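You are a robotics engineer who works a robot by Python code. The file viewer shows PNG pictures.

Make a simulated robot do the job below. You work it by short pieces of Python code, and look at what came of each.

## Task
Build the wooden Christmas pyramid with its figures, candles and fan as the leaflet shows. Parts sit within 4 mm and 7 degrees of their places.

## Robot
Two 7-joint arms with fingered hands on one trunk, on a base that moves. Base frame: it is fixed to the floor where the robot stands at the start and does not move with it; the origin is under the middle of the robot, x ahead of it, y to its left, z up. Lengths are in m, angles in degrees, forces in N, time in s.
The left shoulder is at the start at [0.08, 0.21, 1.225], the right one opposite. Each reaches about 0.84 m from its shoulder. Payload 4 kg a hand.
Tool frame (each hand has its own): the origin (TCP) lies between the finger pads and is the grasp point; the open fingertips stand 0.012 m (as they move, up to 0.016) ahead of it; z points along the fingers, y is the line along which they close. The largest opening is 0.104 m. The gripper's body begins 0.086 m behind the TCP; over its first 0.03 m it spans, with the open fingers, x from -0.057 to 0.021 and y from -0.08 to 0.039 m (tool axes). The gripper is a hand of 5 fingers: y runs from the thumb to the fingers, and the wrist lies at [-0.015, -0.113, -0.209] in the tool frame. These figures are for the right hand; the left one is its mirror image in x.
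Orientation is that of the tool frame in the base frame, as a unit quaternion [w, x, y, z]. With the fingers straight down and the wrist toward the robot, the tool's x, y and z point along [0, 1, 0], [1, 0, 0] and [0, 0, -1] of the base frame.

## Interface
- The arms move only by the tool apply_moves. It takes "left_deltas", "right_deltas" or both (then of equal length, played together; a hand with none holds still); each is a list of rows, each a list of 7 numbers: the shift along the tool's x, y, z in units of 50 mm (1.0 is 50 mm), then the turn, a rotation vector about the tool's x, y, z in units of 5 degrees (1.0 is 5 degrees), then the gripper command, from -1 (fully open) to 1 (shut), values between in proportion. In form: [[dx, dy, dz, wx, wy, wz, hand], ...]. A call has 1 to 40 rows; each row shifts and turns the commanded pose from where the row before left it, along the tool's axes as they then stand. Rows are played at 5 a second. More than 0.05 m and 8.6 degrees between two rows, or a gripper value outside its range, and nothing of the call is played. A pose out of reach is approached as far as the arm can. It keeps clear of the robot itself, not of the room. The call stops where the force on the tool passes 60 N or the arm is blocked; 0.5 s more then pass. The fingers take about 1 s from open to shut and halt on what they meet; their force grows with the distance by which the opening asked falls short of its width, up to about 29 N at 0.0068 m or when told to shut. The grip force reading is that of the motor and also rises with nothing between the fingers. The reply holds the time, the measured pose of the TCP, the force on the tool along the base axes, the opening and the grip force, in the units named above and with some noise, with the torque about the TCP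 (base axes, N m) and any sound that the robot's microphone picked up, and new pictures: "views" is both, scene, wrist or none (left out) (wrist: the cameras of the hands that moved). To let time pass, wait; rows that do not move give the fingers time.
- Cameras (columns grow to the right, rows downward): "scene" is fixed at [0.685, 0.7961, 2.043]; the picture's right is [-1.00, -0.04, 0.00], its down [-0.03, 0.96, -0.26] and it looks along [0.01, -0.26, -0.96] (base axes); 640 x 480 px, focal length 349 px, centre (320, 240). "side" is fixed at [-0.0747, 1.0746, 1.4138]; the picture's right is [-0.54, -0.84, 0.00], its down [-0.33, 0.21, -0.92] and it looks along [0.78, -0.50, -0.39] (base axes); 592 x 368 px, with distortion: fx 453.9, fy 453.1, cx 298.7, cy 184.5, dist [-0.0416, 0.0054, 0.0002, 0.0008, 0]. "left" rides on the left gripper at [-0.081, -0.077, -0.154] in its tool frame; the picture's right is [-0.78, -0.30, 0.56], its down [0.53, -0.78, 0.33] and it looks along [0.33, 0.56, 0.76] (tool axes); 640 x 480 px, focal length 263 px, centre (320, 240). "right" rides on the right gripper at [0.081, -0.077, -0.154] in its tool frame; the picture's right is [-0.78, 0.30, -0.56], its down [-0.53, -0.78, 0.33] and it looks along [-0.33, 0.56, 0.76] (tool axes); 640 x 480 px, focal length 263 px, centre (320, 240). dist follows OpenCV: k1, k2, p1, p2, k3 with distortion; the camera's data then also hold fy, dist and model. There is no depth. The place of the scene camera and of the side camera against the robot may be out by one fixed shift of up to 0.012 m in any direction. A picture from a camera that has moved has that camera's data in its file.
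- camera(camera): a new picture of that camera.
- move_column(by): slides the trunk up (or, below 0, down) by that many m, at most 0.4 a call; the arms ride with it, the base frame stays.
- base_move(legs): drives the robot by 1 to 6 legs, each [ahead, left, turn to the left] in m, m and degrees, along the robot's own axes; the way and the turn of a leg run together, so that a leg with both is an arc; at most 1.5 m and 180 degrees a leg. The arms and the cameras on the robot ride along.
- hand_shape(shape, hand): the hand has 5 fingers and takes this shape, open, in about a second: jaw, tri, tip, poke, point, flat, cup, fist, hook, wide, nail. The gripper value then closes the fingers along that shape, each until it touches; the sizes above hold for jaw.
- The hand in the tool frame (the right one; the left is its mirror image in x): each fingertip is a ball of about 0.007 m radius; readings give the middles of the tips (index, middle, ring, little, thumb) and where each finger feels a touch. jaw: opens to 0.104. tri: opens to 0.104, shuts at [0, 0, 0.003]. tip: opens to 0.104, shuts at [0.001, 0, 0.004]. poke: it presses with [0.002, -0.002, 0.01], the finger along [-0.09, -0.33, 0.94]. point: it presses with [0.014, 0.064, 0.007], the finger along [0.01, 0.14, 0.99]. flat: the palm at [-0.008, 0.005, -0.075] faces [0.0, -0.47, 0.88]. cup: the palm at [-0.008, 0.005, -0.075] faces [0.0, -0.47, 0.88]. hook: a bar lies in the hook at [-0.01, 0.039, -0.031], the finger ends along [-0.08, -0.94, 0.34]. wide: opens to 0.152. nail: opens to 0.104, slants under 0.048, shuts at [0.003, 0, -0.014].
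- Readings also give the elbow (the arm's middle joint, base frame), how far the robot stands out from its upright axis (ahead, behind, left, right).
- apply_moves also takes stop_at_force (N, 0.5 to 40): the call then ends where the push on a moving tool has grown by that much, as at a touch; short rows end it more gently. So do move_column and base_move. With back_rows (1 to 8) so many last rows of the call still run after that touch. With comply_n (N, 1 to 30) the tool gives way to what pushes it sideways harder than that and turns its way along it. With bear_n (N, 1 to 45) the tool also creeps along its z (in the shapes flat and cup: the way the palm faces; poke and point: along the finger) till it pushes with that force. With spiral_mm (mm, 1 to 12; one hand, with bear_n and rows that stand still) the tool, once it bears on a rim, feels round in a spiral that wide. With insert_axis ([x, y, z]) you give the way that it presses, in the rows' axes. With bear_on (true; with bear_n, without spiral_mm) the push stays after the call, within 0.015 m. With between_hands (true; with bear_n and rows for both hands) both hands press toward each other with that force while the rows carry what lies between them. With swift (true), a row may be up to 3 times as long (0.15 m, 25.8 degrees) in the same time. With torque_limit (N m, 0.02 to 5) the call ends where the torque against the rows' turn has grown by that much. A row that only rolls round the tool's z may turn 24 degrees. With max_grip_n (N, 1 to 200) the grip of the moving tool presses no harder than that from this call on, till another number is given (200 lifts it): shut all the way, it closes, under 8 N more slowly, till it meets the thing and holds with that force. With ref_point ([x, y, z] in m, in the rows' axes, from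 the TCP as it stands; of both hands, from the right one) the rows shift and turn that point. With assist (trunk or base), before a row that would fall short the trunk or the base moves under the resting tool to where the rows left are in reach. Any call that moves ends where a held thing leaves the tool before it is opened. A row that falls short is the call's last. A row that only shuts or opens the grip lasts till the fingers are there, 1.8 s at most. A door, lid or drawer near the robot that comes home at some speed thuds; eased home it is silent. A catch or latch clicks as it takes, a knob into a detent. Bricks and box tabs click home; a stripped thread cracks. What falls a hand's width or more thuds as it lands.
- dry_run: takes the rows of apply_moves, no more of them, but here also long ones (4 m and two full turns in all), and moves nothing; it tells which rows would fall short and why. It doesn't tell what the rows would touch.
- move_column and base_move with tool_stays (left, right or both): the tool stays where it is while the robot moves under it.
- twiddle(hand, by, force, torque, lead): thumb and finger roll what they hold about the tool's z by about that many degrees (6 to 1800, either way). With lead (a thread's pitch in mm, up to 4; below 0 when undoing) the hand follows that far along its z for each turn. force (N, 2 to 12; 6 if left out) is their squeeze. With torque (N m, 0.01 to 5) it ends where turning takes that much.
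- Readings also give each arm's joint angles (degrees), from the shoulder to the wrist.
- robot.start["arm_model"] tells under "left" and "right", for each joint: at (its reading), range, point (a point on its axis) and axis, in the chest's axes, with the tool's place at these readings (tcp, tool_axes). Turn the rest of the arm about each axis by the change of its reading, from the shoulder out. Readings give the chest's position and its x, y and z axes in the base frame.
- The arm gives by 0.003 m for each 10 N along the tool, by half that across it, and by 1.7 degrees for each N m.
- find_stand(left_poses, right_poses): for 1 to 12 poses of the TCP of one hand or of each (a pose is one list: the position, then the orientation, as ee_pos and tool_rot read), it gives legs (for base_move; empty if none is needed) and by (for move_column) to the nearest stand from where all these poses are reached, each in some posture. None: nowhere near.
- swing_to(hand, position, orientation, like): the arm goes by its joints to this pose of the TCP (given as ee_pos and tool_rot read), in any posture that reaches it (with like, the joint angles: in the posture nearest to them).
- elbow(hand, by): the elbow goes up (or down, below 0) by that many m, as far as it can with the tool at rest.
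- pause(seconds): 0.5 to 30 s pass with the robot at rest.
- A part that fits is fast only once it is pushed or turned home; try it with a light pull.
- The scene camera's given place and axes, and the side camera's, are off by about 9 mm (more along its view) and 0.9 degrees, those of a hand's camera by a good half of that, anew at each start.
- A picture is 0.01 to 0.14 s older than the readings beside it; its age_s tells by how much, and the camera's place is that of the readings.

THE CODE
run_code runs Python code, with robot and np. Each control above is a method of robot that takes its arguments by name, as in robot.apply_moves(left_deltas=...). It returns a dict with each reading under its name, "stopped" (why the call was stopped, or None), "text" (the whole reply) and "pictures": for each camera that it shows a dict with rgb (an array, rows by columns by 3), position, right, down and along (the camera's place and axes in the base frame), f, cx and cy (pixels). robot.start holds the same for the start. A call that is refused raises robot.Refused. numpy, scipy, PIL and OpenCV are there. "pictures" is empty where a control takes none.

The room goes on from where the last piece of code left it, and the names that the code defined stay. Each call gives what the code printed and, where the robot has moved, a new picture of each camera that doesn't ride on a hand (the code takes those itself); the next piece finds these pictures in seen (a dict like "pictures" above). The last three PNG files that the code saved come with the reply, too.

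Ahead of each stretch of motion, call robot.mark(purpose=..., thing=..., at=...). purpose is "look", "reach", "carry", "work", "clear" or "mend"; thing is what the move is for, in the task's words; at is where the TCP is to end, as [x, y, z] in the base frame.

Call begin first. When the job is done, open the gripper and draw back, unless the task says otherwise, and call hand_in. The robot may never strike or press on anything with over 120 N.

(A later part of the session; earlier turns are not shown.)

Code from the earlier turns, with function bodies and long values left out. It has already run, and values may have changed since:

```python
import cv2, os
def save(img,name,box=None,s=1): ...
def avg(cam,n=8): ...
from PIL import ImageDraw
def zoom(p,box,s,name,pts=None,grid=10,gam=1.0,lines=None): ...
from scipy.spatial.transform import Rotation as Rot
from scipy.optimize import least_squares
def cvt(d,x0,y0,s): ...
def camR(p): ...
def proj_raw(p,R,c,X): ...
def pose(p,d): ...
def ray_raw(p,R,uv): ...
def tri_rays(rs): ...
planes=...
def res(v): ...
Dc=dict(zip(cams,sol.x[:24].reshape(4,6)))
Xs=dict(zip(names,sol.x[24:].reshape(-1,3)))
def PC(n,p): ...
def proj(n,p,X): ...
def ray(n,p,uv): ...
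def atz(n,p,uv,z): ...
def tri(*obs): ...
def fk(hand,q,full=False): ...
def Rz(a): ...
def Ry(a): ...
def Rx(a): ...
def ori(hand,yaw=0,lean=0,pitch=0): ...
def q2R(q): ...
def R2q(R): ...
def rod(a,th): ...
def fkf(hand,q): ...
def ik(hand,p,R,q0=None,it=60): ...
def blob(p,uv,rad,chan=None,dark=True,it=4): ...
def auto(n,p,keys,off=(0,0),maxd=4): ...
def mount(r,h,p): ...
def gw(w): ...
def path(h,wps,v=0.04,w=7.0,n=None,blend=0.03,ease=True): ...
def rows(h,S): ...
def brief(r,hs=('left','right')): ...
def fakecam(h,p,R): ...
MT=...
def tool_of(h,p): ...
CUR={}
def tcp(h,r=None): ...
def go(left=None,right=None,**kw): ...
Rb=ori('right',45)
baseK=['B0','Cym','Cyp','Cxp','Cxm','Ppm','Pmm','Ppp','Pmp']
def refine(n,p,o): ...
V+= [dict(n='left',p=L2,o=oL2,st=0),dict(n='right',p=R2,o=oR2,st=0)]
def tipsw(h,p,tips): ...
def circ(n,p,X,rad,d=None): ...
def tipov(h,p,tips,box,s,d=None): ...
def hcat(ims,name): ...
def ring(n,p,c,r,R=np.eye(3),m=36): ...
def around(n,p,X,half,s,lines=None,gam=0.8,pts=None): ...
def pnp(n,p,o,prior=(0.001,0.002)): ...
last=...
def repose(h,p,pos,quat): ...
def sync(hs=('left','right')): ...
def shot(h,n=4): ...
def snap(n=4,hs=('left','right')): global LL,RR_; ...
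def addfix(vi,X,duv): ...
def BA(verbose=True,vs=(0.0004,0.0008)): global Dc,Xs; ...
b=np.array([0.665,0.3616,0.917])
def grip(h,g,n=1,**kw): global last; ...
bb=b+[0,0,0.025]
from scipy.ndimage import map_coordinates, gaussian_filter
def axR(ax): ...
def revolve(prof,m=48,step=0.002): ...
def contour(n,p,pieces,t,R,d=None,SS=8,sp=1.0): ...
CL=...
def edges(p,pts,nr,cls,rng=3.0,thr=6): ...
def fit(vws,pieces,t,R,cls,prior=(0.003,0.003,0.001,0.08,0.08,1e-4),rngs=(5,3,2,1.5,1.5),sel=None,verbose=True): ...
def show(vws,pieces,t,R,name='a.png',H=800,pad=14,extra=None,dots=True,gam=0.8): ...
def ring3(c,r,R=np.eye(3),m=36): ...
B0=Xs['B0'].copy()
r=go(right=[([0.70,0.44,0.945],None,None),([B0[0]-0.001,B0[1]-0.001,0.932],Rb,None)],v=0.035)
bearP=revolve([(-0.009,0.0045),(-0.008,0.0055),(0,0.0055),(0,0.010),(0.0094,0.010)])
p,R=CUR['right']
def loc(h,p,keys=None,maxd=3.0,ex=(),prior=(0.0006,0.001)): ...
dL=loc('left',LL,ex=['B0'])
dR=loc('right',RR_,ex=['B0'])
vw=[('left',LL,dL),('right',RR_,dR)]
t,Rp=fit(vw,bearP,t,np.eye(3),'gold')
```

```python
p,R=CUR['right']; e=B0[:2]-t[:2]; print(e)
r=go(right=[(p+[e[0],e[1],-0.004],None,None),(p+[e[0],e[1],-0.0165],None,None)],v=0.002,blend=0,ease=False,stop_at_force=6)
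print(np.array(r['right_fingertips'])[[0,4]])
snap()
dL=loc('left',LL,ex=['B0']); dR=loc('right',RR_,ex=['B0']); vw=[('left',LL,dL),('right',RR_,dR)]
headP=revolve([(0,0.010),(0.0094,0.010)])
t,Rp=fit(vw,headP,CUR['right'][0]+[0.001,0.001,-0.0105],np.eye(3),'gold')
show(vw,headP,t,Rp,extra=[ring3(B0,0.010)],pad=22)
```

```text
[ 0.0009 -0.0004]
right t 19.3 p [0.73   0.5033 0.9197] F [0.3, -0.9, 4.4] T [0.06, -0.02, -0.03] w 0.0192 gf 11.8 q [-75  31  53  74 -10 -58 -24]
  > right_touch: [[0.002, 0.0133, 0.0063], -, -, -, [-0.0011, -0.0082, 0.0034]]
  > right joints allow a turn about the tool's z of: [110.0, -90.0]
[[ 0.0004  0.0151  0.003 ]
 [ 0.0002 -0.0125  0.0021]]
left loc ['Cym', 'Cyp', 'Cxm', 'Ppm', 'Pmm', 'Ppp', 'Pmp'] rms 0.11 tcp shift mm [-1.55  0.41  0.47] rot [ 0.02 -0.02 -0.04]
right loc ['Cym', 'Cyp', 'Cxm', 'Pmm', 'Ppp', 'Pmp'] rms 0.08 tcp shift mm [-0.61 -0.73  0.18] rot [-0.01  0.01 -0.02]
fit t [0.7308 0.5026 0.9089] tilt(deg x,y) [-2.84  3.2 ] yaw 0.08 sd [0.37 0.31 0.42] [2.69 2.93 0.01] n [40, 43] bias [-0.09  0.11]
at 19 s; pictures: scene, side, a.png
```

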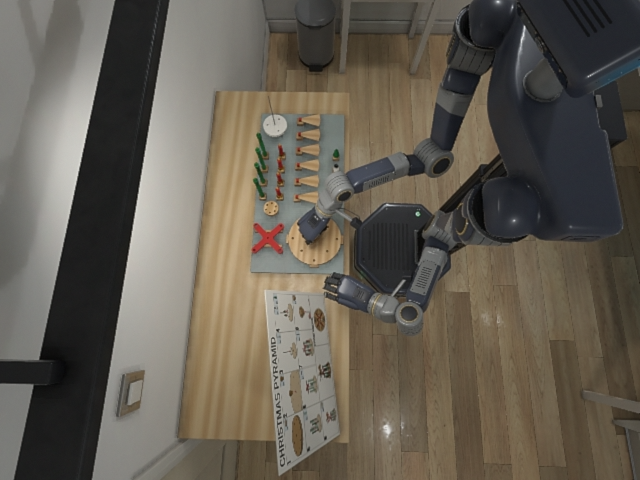

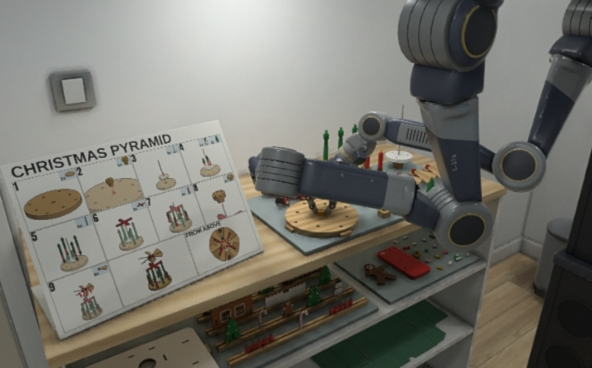

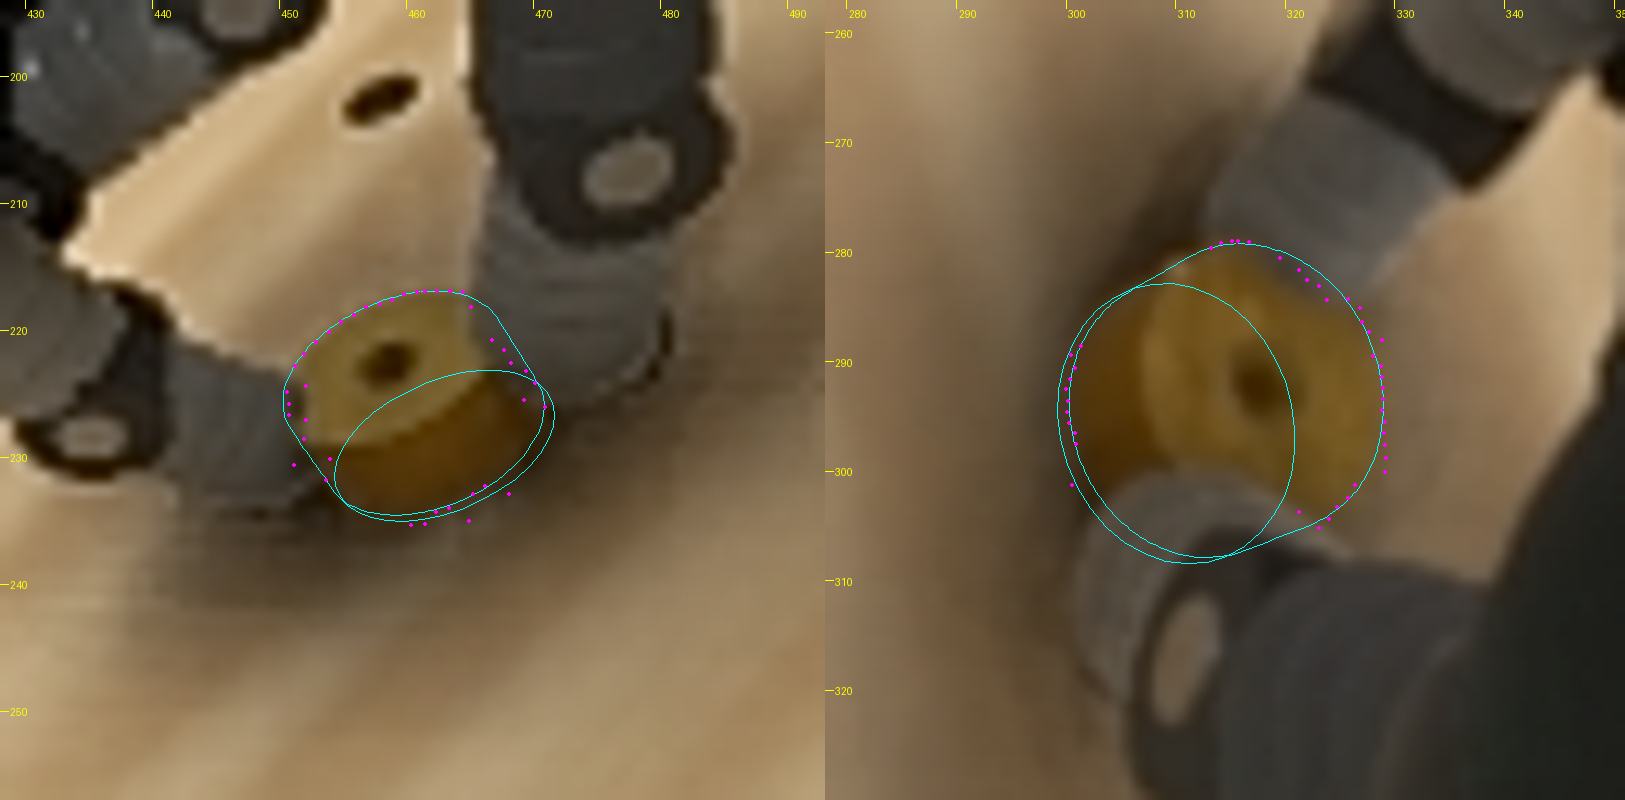

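```python
robot.mark(purpose='work',thing='bearing',at=[0.730,0.503,0.918])
r=grip('right',1.0,n=4,bear_n=12)
snap()
dL=loc('left',LL,ex=['B0']); dR=loc('right',RR_,ex=['B0']); vw=[('left',LL,dL),('right',RR_,dR)]
t,Rp=fit(vw,headP,t,np.eye(3),'gold',prior=(0.003,0.003,0.002,0.02,0.02,1e-4))
show(vw,headP,t,Rp,extra=[ring3(B0,0.010)],pad=22)
```

```text
right t 20.3 p [0.7303 0.5035 0.9195] F [-2.0, -1.3, 13.2] T [-0.02, 0.08, -0.03] w 0.0192 gf 12.0 q [-75  31  53  73 -10 -58 -24]
  > left_mean force: [-0.1, -0.02, 0.11]
  > right_mean force: [-1.17, -1.03, 10.43]
  > right_touch: [[0.0015, 0.012, 0.0054], -, -, -, [0.0013, -0.0122, 0.0063]]
  > right joints allow a turn about the tool's z of: [110.0, -90.0]
  tips [[0.0004, 0.0151, 0.003], [0.0002, -0.0125, 0.0021]]
left loc ['Cym', 'Cyp', 'Cxm', 'Ppm', 'Pmm', 'Ppp', 'Pmp'] rms 0.13 tcp shift mm [-0.84 -0.14  0.99] rot [-0.03  0.02  0.02]
right loc ['Cym', 'Cyp', 'Cxm', 'Pmm', 'Ppp', 'Pmp'] rms 0.07 tcp shift mm [-0.63 -0.71  0.19] rot [ 0.01  0.   -0.05]
fit t [0.7298 0.5032 0.9093] tilt(deg x,y) [-0.37  0.09] yaw 0.00 sd [0.36 0.2  0.42] [1.09 1.09 0.01] n [34, 47] bias [0.13 0.38]
at 20 s; pictures: scene, side, a.png
```

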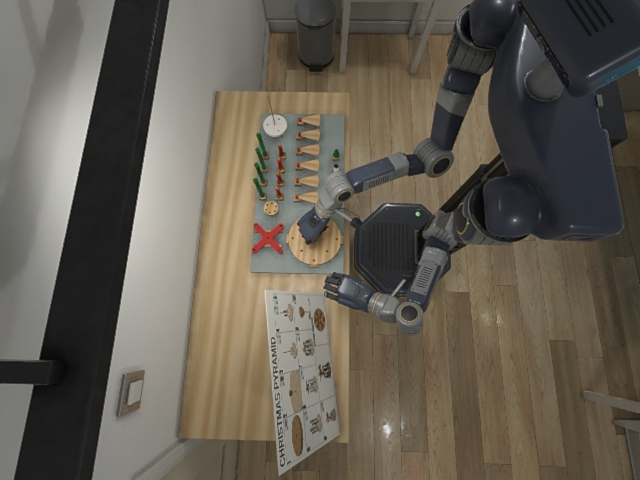

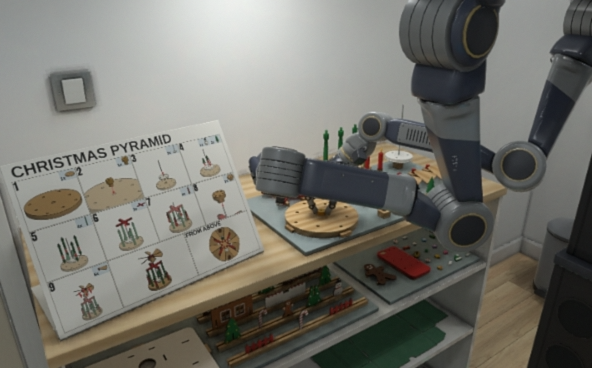

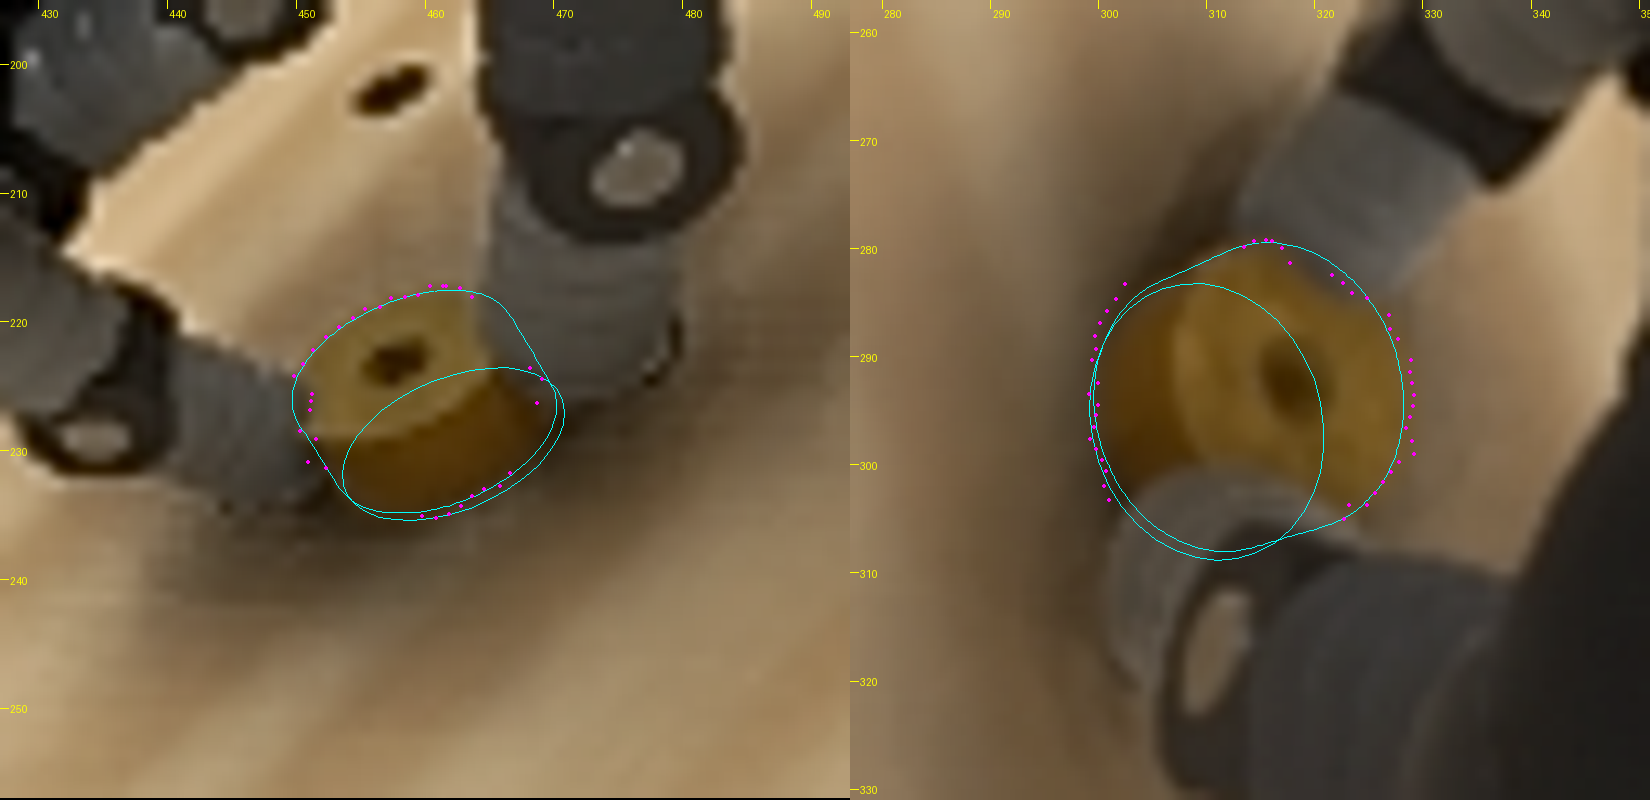

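```python
robot.mark(purpose='clear',thing='bearing',at=[0.730,0.503,0.935])
p,R=CUR['right']
r=go(right=[(p+[0,0,0.001],None,gw(0.030))],hold=1)
r=go(right=[(p+[0,0,0.016],None,None)])
snap(6)
dL=loc('left',LL,ex=['B0']); dR=loc('right',RR_,ex=['B0']); vw=[('left',LL,dL),('right',RR_,dR)]
headP=revolve([(0,0.010),(0.010,0.010)])
t,Rp=fit(vw,headP,t,np.eye(3),'gold',prior=(0.003,0.003,0.002,0.02,0.02,1e-4))
show(vw,headP,t,Rp,extra=[ring3(B0,0.010),ring3(B0+[0,0,0.010],0.002)],pad=14)
```

```text
right t 21.8 p [0.7318 0.504  0.9192] F [-1.1, 0.2, 9.8] T [0.02, 0.0, 0.01] w 0.0305 gf 0.1 q [-75  31  53  73 -10 -58 -24]
  > right_touch: [[0.003, 0.021, 0.0112], -, -, -, [0.0037, -0.02, 0.0112]]
  > right joints allow a turn about the tool's z of: [110.0, -90.0]
right t 22.5 p [0.7285 0.501  0.9294] F [0.2, 0.0, 0.3] T [-0.01, 0.01, 0.01] w 0.0322 gf 0.0 q [-76  31  53  76 -10 -60 -23]
  > right joints allow a turn about the tool's z of: [120.0, -100.0]
left loc ['Cym', 'Cyp', 'Cxm', 'Ppm', 'Pmm', 'Ppp', 'Pmp'] rms 0.10 tcp shift mm [-0.66 -0.24  1.04] rot [-0.01  0.   -0.05]
right loc ['Cym', 'Cyp', 'Cxm', 'Pmm', 'Ppp', 'Pmp'] rms 0.12 tcp shift mm [-0.6   0.11  0.2 ] rot [-0.02  0.03  0.03]
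fit t [0.7309 0.503  0.9074] tilt(deg x,y) [-0.03 -0.1 ] yaw -0.00 sd [0.3  0.17 0.38] [1.06 1.07 0.01] n [39, 45] bias [0.01 0.01]
at 23 s; pictures: scene, side, a.png
```

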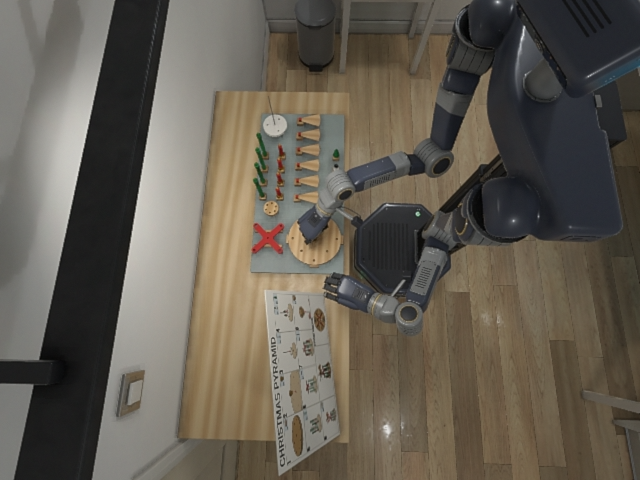

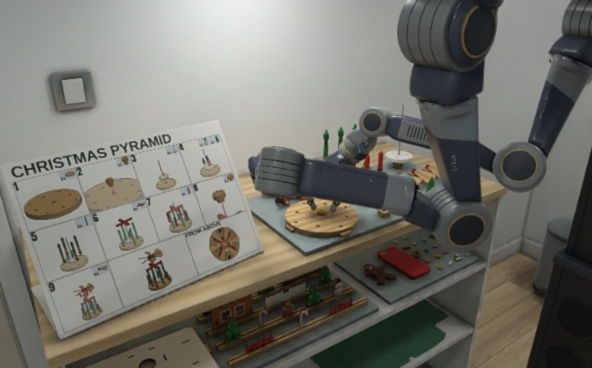

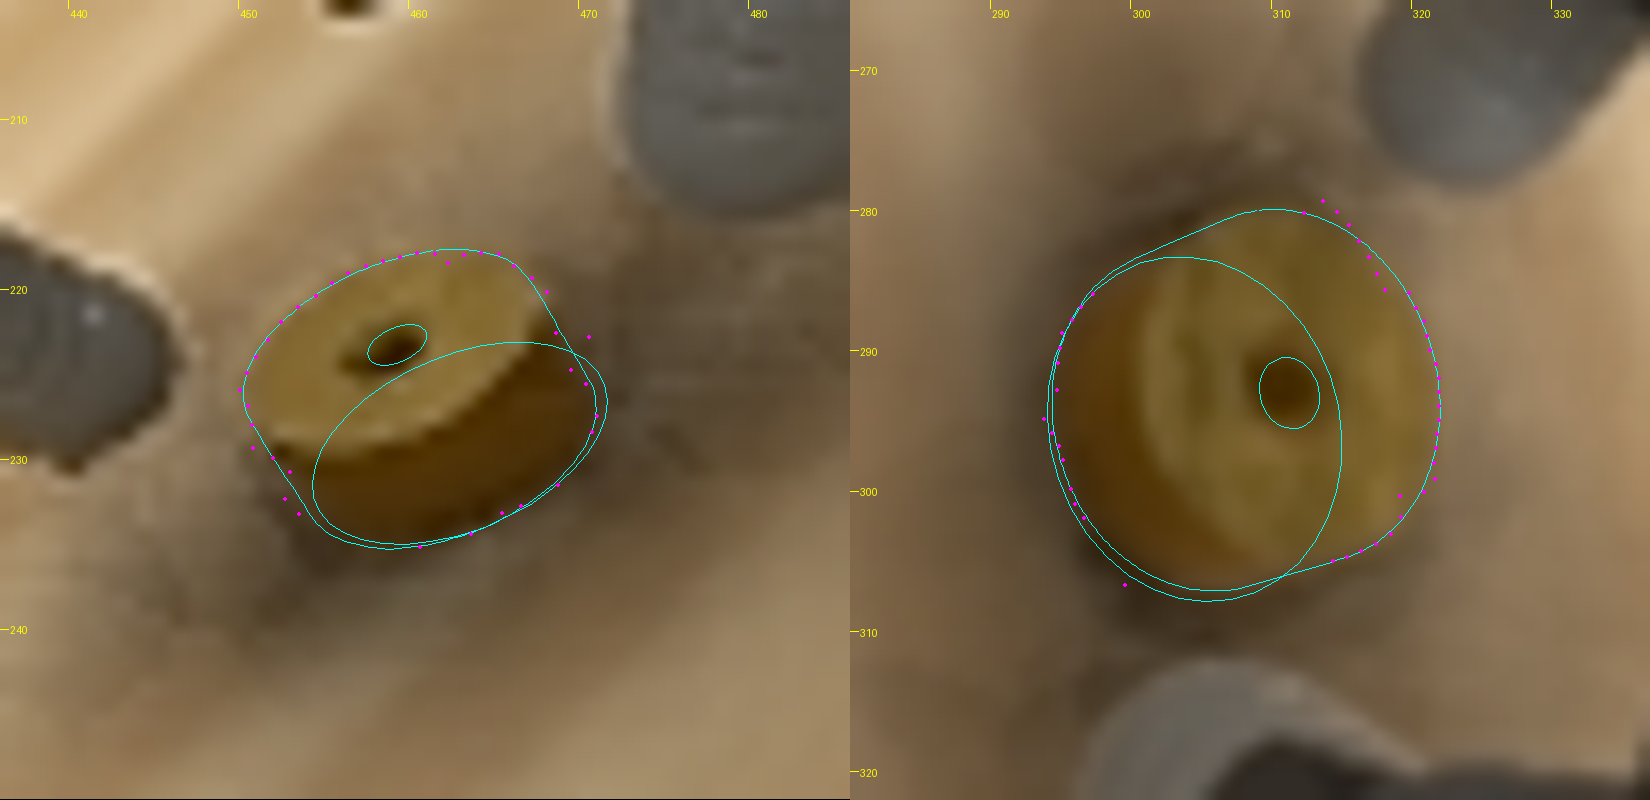

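```python
print({k:Xs[k] for k in ['Stop','Sbot','Txp','Tym','Typ']})
Tc=(Xs['Txp']+Xs['Tym']+Xs['Typ'])/3; print(Tc)
st=Xs['Stop'].copy(); st[:2]=(st[:2]+Tc[:2])/2
robot.mark(purpose='reach',thing='spindle with turntable',at=[st[0],st[1],st[2]-0.012])
W=[([0.735,0.48,1.0],None,None),([0.80,0.28,1.12],None,None),([st[0],st[1],st[2]+0.035],None,gw(0.022)),([st[0],st[1],st[2]-0.012],Rb,None)]
go(right=W,dry=True)
r=go(right=W,blend=0.025)
snap()
save(RR_['rgb'],'a.png',None,2)
print(np.array(r['right_fingertips'])[[0,4]])
```

```text
{'Stop': array([0.8882, 0.0965, 1.0935]), 'Sbot': array([0.8889, 0.0964, 0.9353]), 'Txp': array([0.9161, 0.0965, 0.9344]), 'Tym': array([0.8759, 0.0726, 0.934 ]), 'Typ': array([0.8756, 0.1193, 0.9339])}
[0.8892 0.0961 0.9341]
16 rows; every row is in reach
right fingertips at the last pose, as now bent (base frame): [[0.905, 0.112, 1.078], [0.893, 0.088, 1.137], [0.904, 0.076, 1.145], [0.912, 0.066, 1.151], [0.873, 0.08, 1.079]]
right t 26.2 p [0.8905 0.095  1.082 ] F [-0.1, 0.0, -1.0] T [-0.04, -0.04, 0.0] w 0.0227 gf 0.1 q [  -8   59   51   66   -6 -100  -76]
  > right joints allow a turn about the tool's z of: [170.0, -60.0]
[[ 0.0002  0.0177  0.0044]
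 [ 0.0001 -0.0192  0.0031]]
at 26 s; pictures: scene, side, a.png
```

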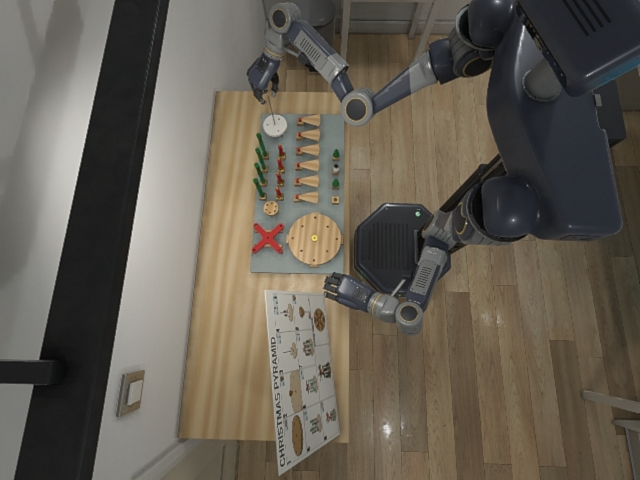

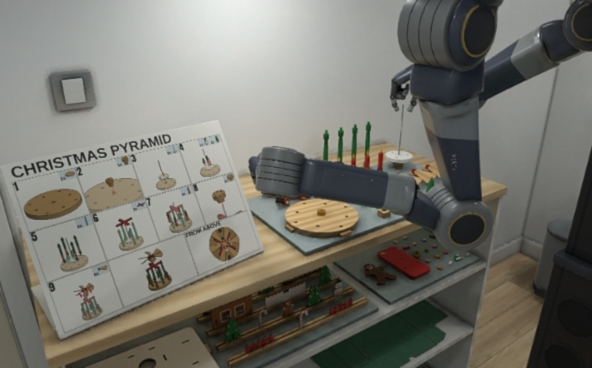

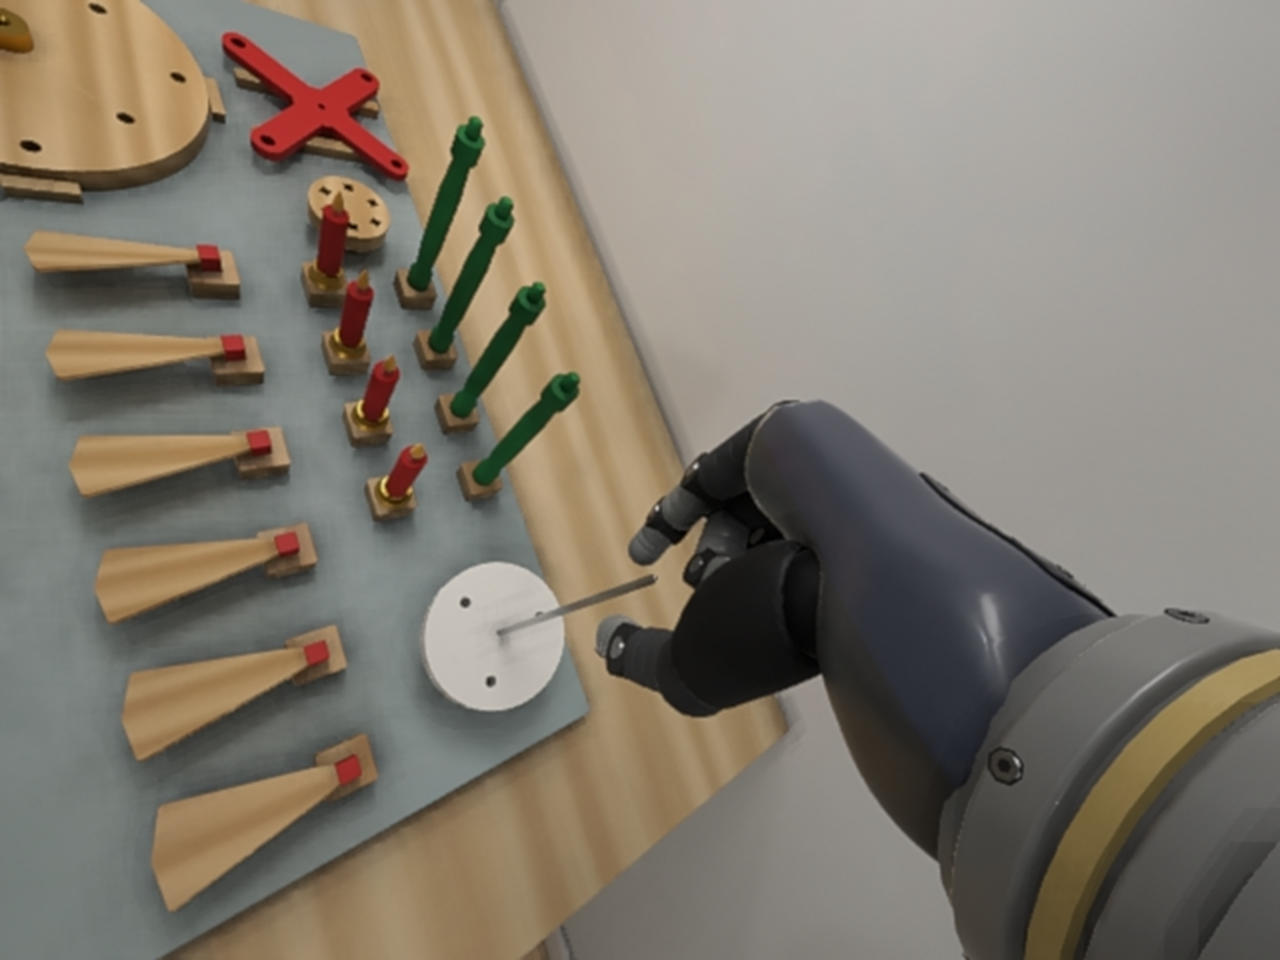

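```python
R4=shot('right',8)
pp={k:proj('right',R4,Xs[k]) for k in Xs}
zoom(R4,(195,255,345,370),10,'a.png',{k:pp[k] for k in ['Stop','Sbot','Txp','Tym','Typ']},gam=0.8)
zoom(R4,(100,10,300,270),6,'b.png',{k:pp[k] for k in pp if k[:4] in('post','cand') or k[0]=='H' or k=='X0'},gam=0.8)
zoom(R4,(0,105,200,465),4.5,'c.png',{k:pp[k] for k in pp if k[0]=='b'},gam=0.8)
```

```text
at 26 s; pictures: a.png, b.png, c.png
```

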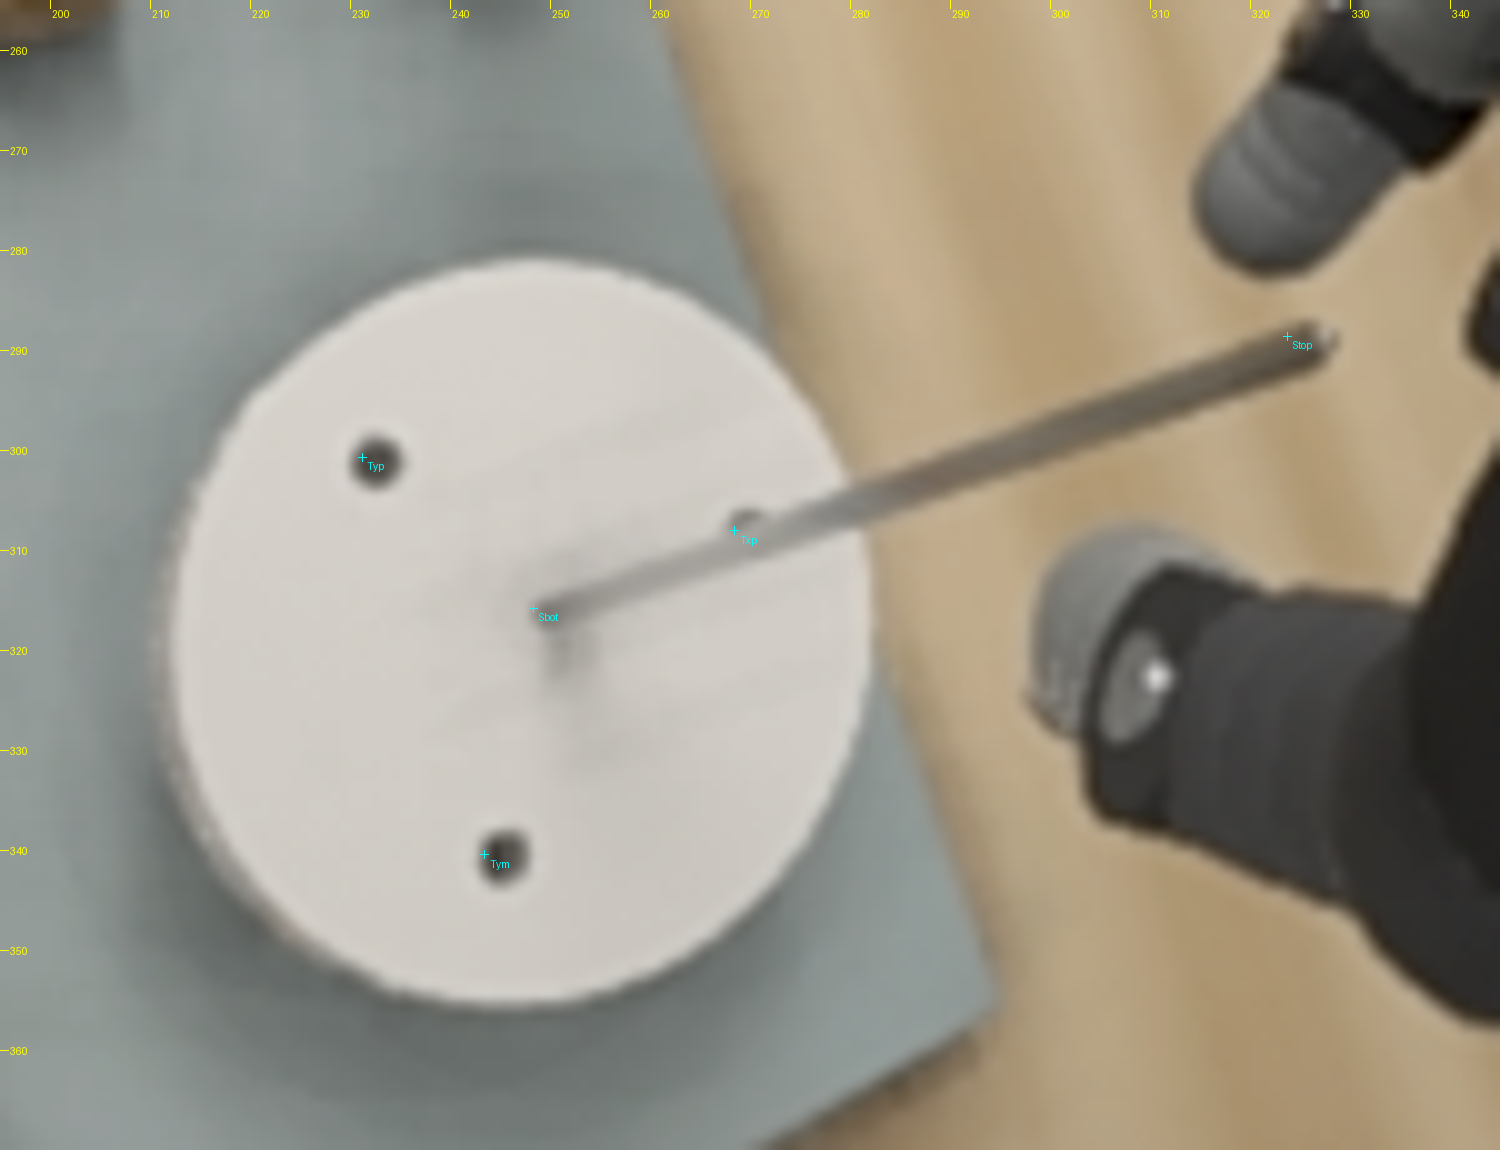

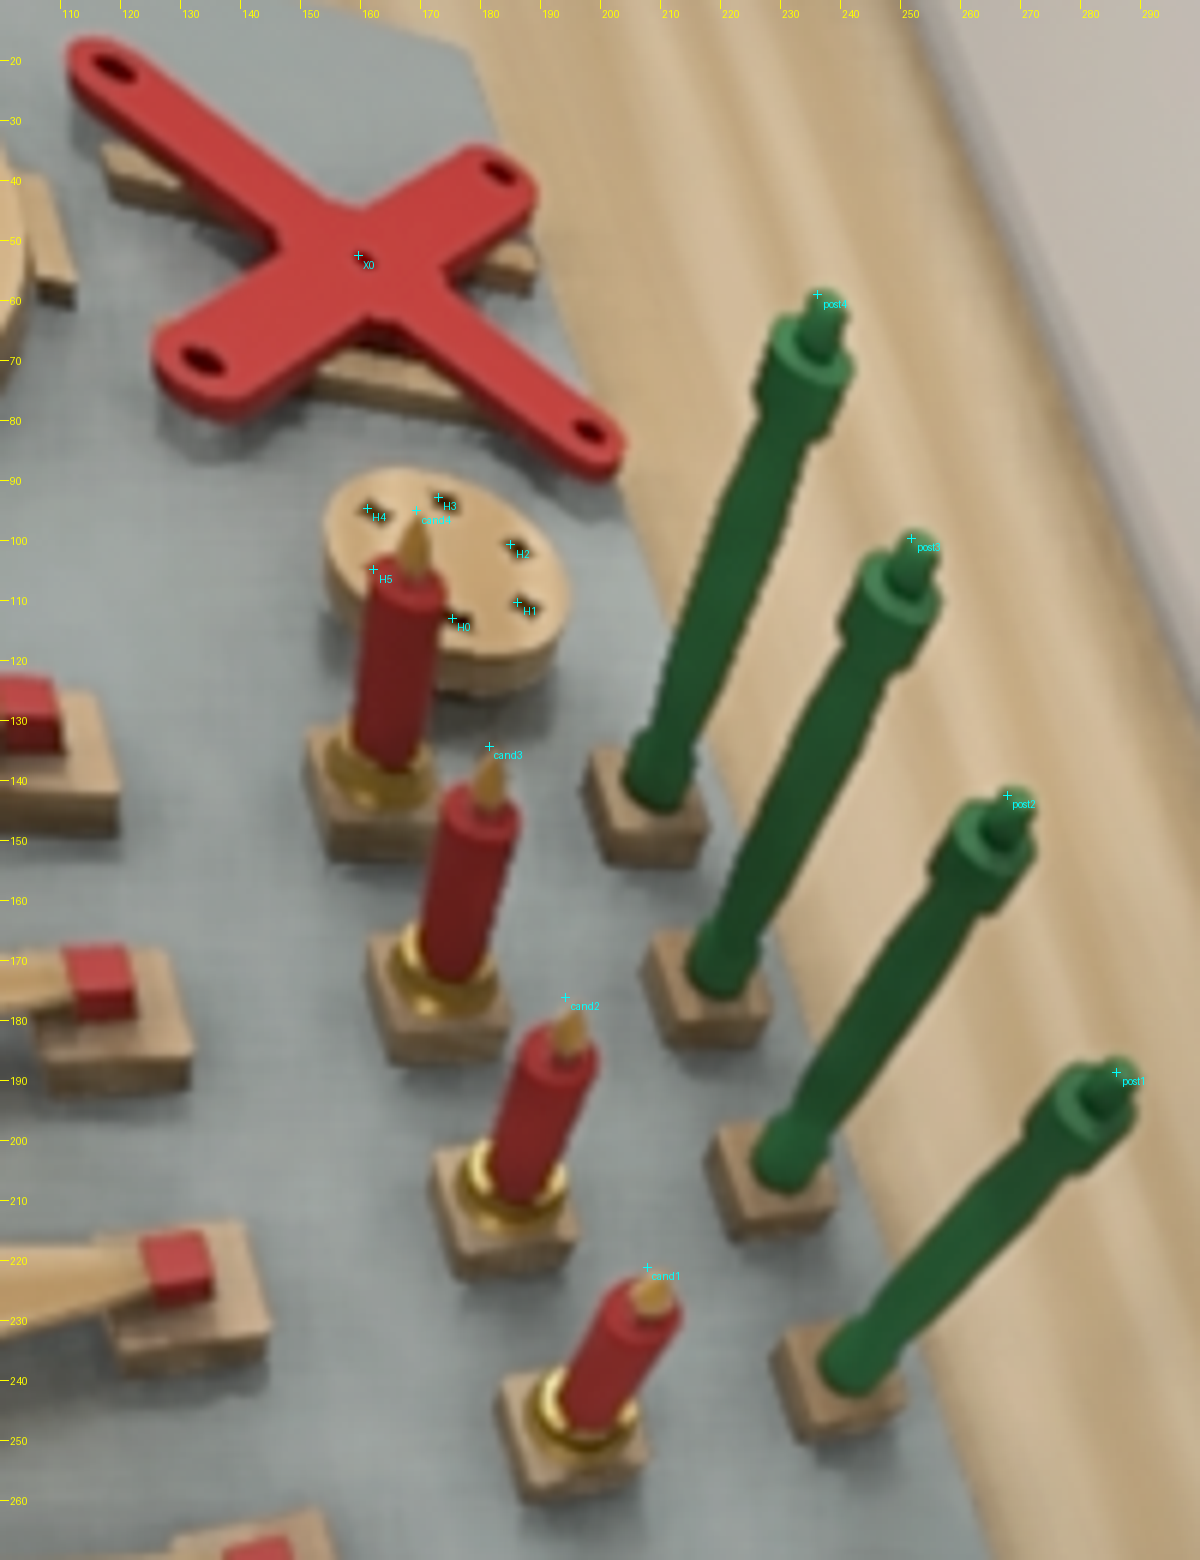

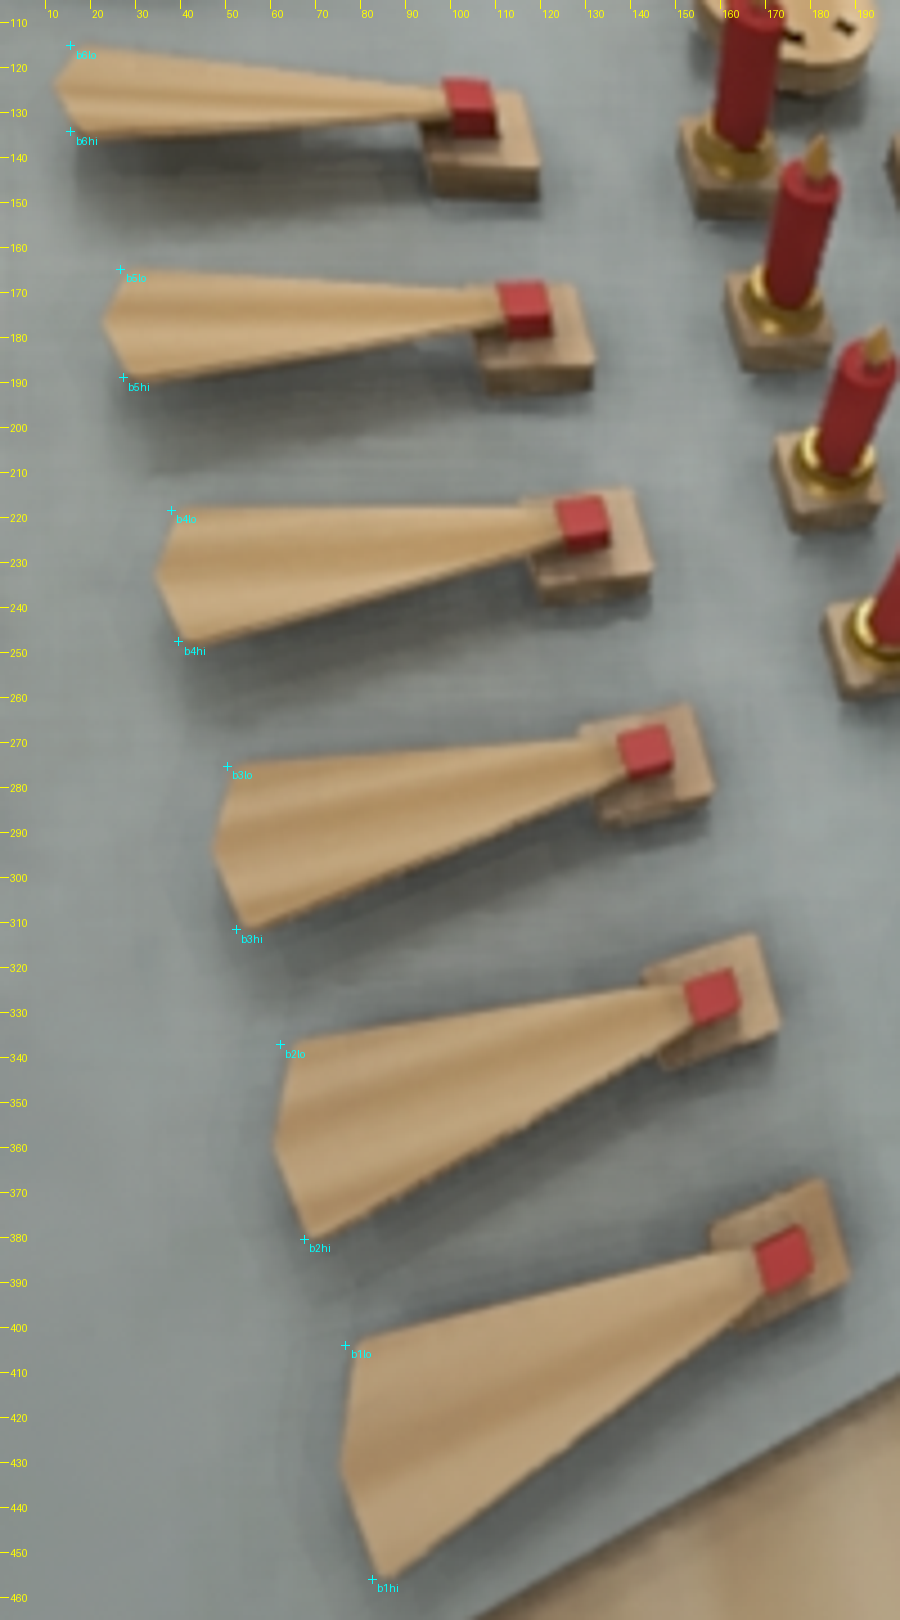

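```python
oR4=auto('right',R4,['Typ','Tym','Cym','Ppm','Cxp','Ppp','X0','H1','H2','H3','H4'],off=(1.2,0.5),maxd=2)
oR4.update(cvt(dict(Stop=(1320,343),Sbot=(549,614)),195,255,10))
oR4.update(cvt(dict(b6lo=(77,45),b6hi=(77,139),b5lo=(127,270),b5hi=(129,382),b4lo=(176,508),b4hi=(184,645),b3lo=(234,765),b3hi=(243,932),b2lo=(290,1042),b2hi=(311,1242),b1lo=(357,1341),b1hi=(382,1581),
  k6=(468,94),k5=(522,299),k4=(582,517),k3=(645,749),k2=(712,996),k1=(784,1259)),0,105,4.5))
V.append(dict(n='right',p=R4,o=oR4,st=0))
V[5]['o'].update(cvt(dict(k6=(821,645),k5=(962,709),k4=(1091,767),k3=(1211,821)),0,160,4.5))
V[2]['o'].update(cvt(dict(k1=(1131,264),k2=(978,386),k3=(838,499),k4=(708,604),k5=(587,702),k6=(472,794)),250,0,5))
V[3]['o'].update(cvt(dict(k6=(423,72),k5=(625,225),k4=(811,361),k3=(979,488),k2=(1132,603),k1=(1272,708)),0,0,5))
V[6]['o'].update(cvt(dict(k6=(654,875),k5=(815,709)),380,0,6))
planes.append(['k%d'%i for i in range(1,7)]); planes.append(['Txp','Tym','Typ','Sbot'])
BA(vs=(0.0006,0.0008))
print({k:Xs[k] for k in ['Stop','Sbot','Txp','Tym','Typ']+['k%d'%i for i in range(1,7)]})
Rv,cv=V[-1]['pose']; Rn,cn=pose(R4,Dc['right']); tt,Rt=tool_of('right',R4); G_=Rv@Rn.T; tt2=cv+G_@(tt-cn); print(tt,tt2)
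print('rod top in tool',(G_@Rt).T@(Xs['Stop']-tt2),'bot',(G_@Rt).T@(Xs['Sbot']-tt2))
```

```text
scene [-6.19 -3.4   2.45] [-1.06 -0.52 -0.14] sd [4.9 4.  2.8] [0.2  0.24 0.12]
side [-9.11  7.67 15.07] [-0.19  0.13  0.19] sd [2.5 2.4 2.6] [0.12 0.13 0.1 ]
left [-4.04  0.95 -8.13] [-0.24  0.14 -0.14] sd [0.8 0.7 0.7] [0.09 0.06 0.07]
right [  1.37  -2.84 -10.23] [0.55 0.01 0.12] sd [0.5 0.5 0.6] [0.07 0.07 0.07]
stand [-0.5337  1.8531 -0.0878]
0 scene n 33 rms 0.25 worst Tab_mm 0.52 [-0.03 -0.02  0.  ] [-0.005 -0.002 -0.001]
1 side n 36 rms 0.40 worst b1lo 1.00 [-0.05  0.04  0.02] [-0.001  0.001  0.001]
2 left n 53 rms 0.36 worst b6hi 0.79 [-0.29 -0.04 -0.31] [ 0.02  -0.01  -0.034]
3 right n 32 rms 0.37 worst Mmm 0.73 [ 0.11 -0.03 -0.05] [-0.012  0.002  0.015]
4 left n 19 rms 0.11 worst cand4 0.23 [-0.3   0.32  0.19] [-0.045 -0.024 -0.005]
5 right n 32 rms 0.39 worst hat 1.07 [ 0.63  0.1  -0.39] [ 0.014 -0.005 -0.028]
6 left n 33 rms 0.23 worst b5hi 0.54 [ 0.41 -0.25  0.08] [0.022 0.04  0.037]
7 right n 18 rms 0.20 worst hat 0.46 [-0.18  0.22  0.17] [-0.02   0.01   0.082]
8 right n 11 rms 0.19 worst bear 0.58 [ 0.18 -0.13  0.28] [-0.001  0.    -0.054]
9 right n 29 rms 0.31 worst b6hi 0.82 [-0.68 -0.24 -0.07] [ 0.026 -0.008 -0.013]
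fix [[0.0, -0.0], [-0.4, -0.1], [-0.2, 0.5], [0.7, -0.5], [-0.4, -0.4], [0.3, -0.4], [0.1, 0.5], [-0.0, -0.1]]
B0 [0.7303 0.5029 0.9075] [0.3654 0.3711 0.41  ]
bear [0.665  0.3614 0.9171] [0.3115 0.2952 0.4716]
{'Stop': array([0.8898, 0.096 , 1.0937]), 'Sbot': array([0.8903, 0.0957, 0.9341]), 'Txp': array([0.9171, 0.0961, 0.9341]), 'Tym': array([0.8771, 0.0722, 0.9339]), 'Typ': array([0.8762, 0.119 , 0.9339]), 'k1': array([0.8032, 0.0596, 0.92  ]), 'k2': array([0.8019, 0.1192, 0.92  ]), 'k3': array([0.8008, 0.1792, 0.9199]), 'k4': array([0.7996, 0.2393, 0.92  ]), 'k5': array([0.798 , 0.2992, 0.92  ]), 'k6': array([0.7971, 0.3594, 0.92  ])}
[0.8905 0.095  1.082 ] [0.89   0.0955 1.0818]
rod top in tool [ 0.0005  0.0002 -0.0119] bot [-0.0009  0.0007  0.1477]
at 26 s; pictures: none, as the robot has not moved
```

```python
B0=Xs['B0'].copy()
r=grip('right',1.0,max_grip_n=10)
robot.mark(purpose='carry',thing='spindle with turntable',at=[0.730,0.503,1.085])
p,R=CUR['right']
r=go(right=[(p+[0,0,0.045],None,None)],v=0.010)
print(np.array(r['right_fingertips'])[[0,4]])
snap(6); DD,_=avg('side',10); SS_,_=avg('scene',6)
hcat([zoom(RR_,(195,255,345,370),6,None,gam=0.8),zoom(DD,(370,70,430,180),8,None)],'a.png')
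zoom(LL,(470,0,600,120),8,'b.png')
```

```text
right t 28.1 p [0.891  0.0952 1.0819] F [0.3, -0.1, 0.3] T [0.01, 0.02, -0.02] w 0.0 gf 10.2 q [  -8   59   50   66   -6 -100  -75]
  > left_mean force: [-0.16, -0.06, -0.05]
  > right_mean force: [0.17, 0.21, 0.12]
  > right_touch: [[0.0022, 0.0017, 0.0038], -, -, -, [0.0014, -0.0029, 0.0028]]
  > right joints allow a turn about the tool's z of: [170.0, -60.0]
  tips [[0.0033, 0.0055, 0.004], [0.0001, -0.0087, 0.0031]]
right t 30.0 p [0.8894 0.0954 1.1265] F [-0.4, -0.3, -1.5] T [0.01, 0.03, -0.01] w 0.0 gf 10.1 q [  -7   63   48   68   -7 -105  -73]
  > right_touch: [[0.0022, 0.0025, 0.0047], -, -, -, [0.0013, -0.0028, 0.0029]]
  > right joints allow a turn about the tool's z of: [180.0, -60.0]
[[ 0.0012  0.0063  0.0043]
 [ 0.0008 -0.007   0.0032]]
at 30 s; pictures: scene, side, a.png, b.png
```

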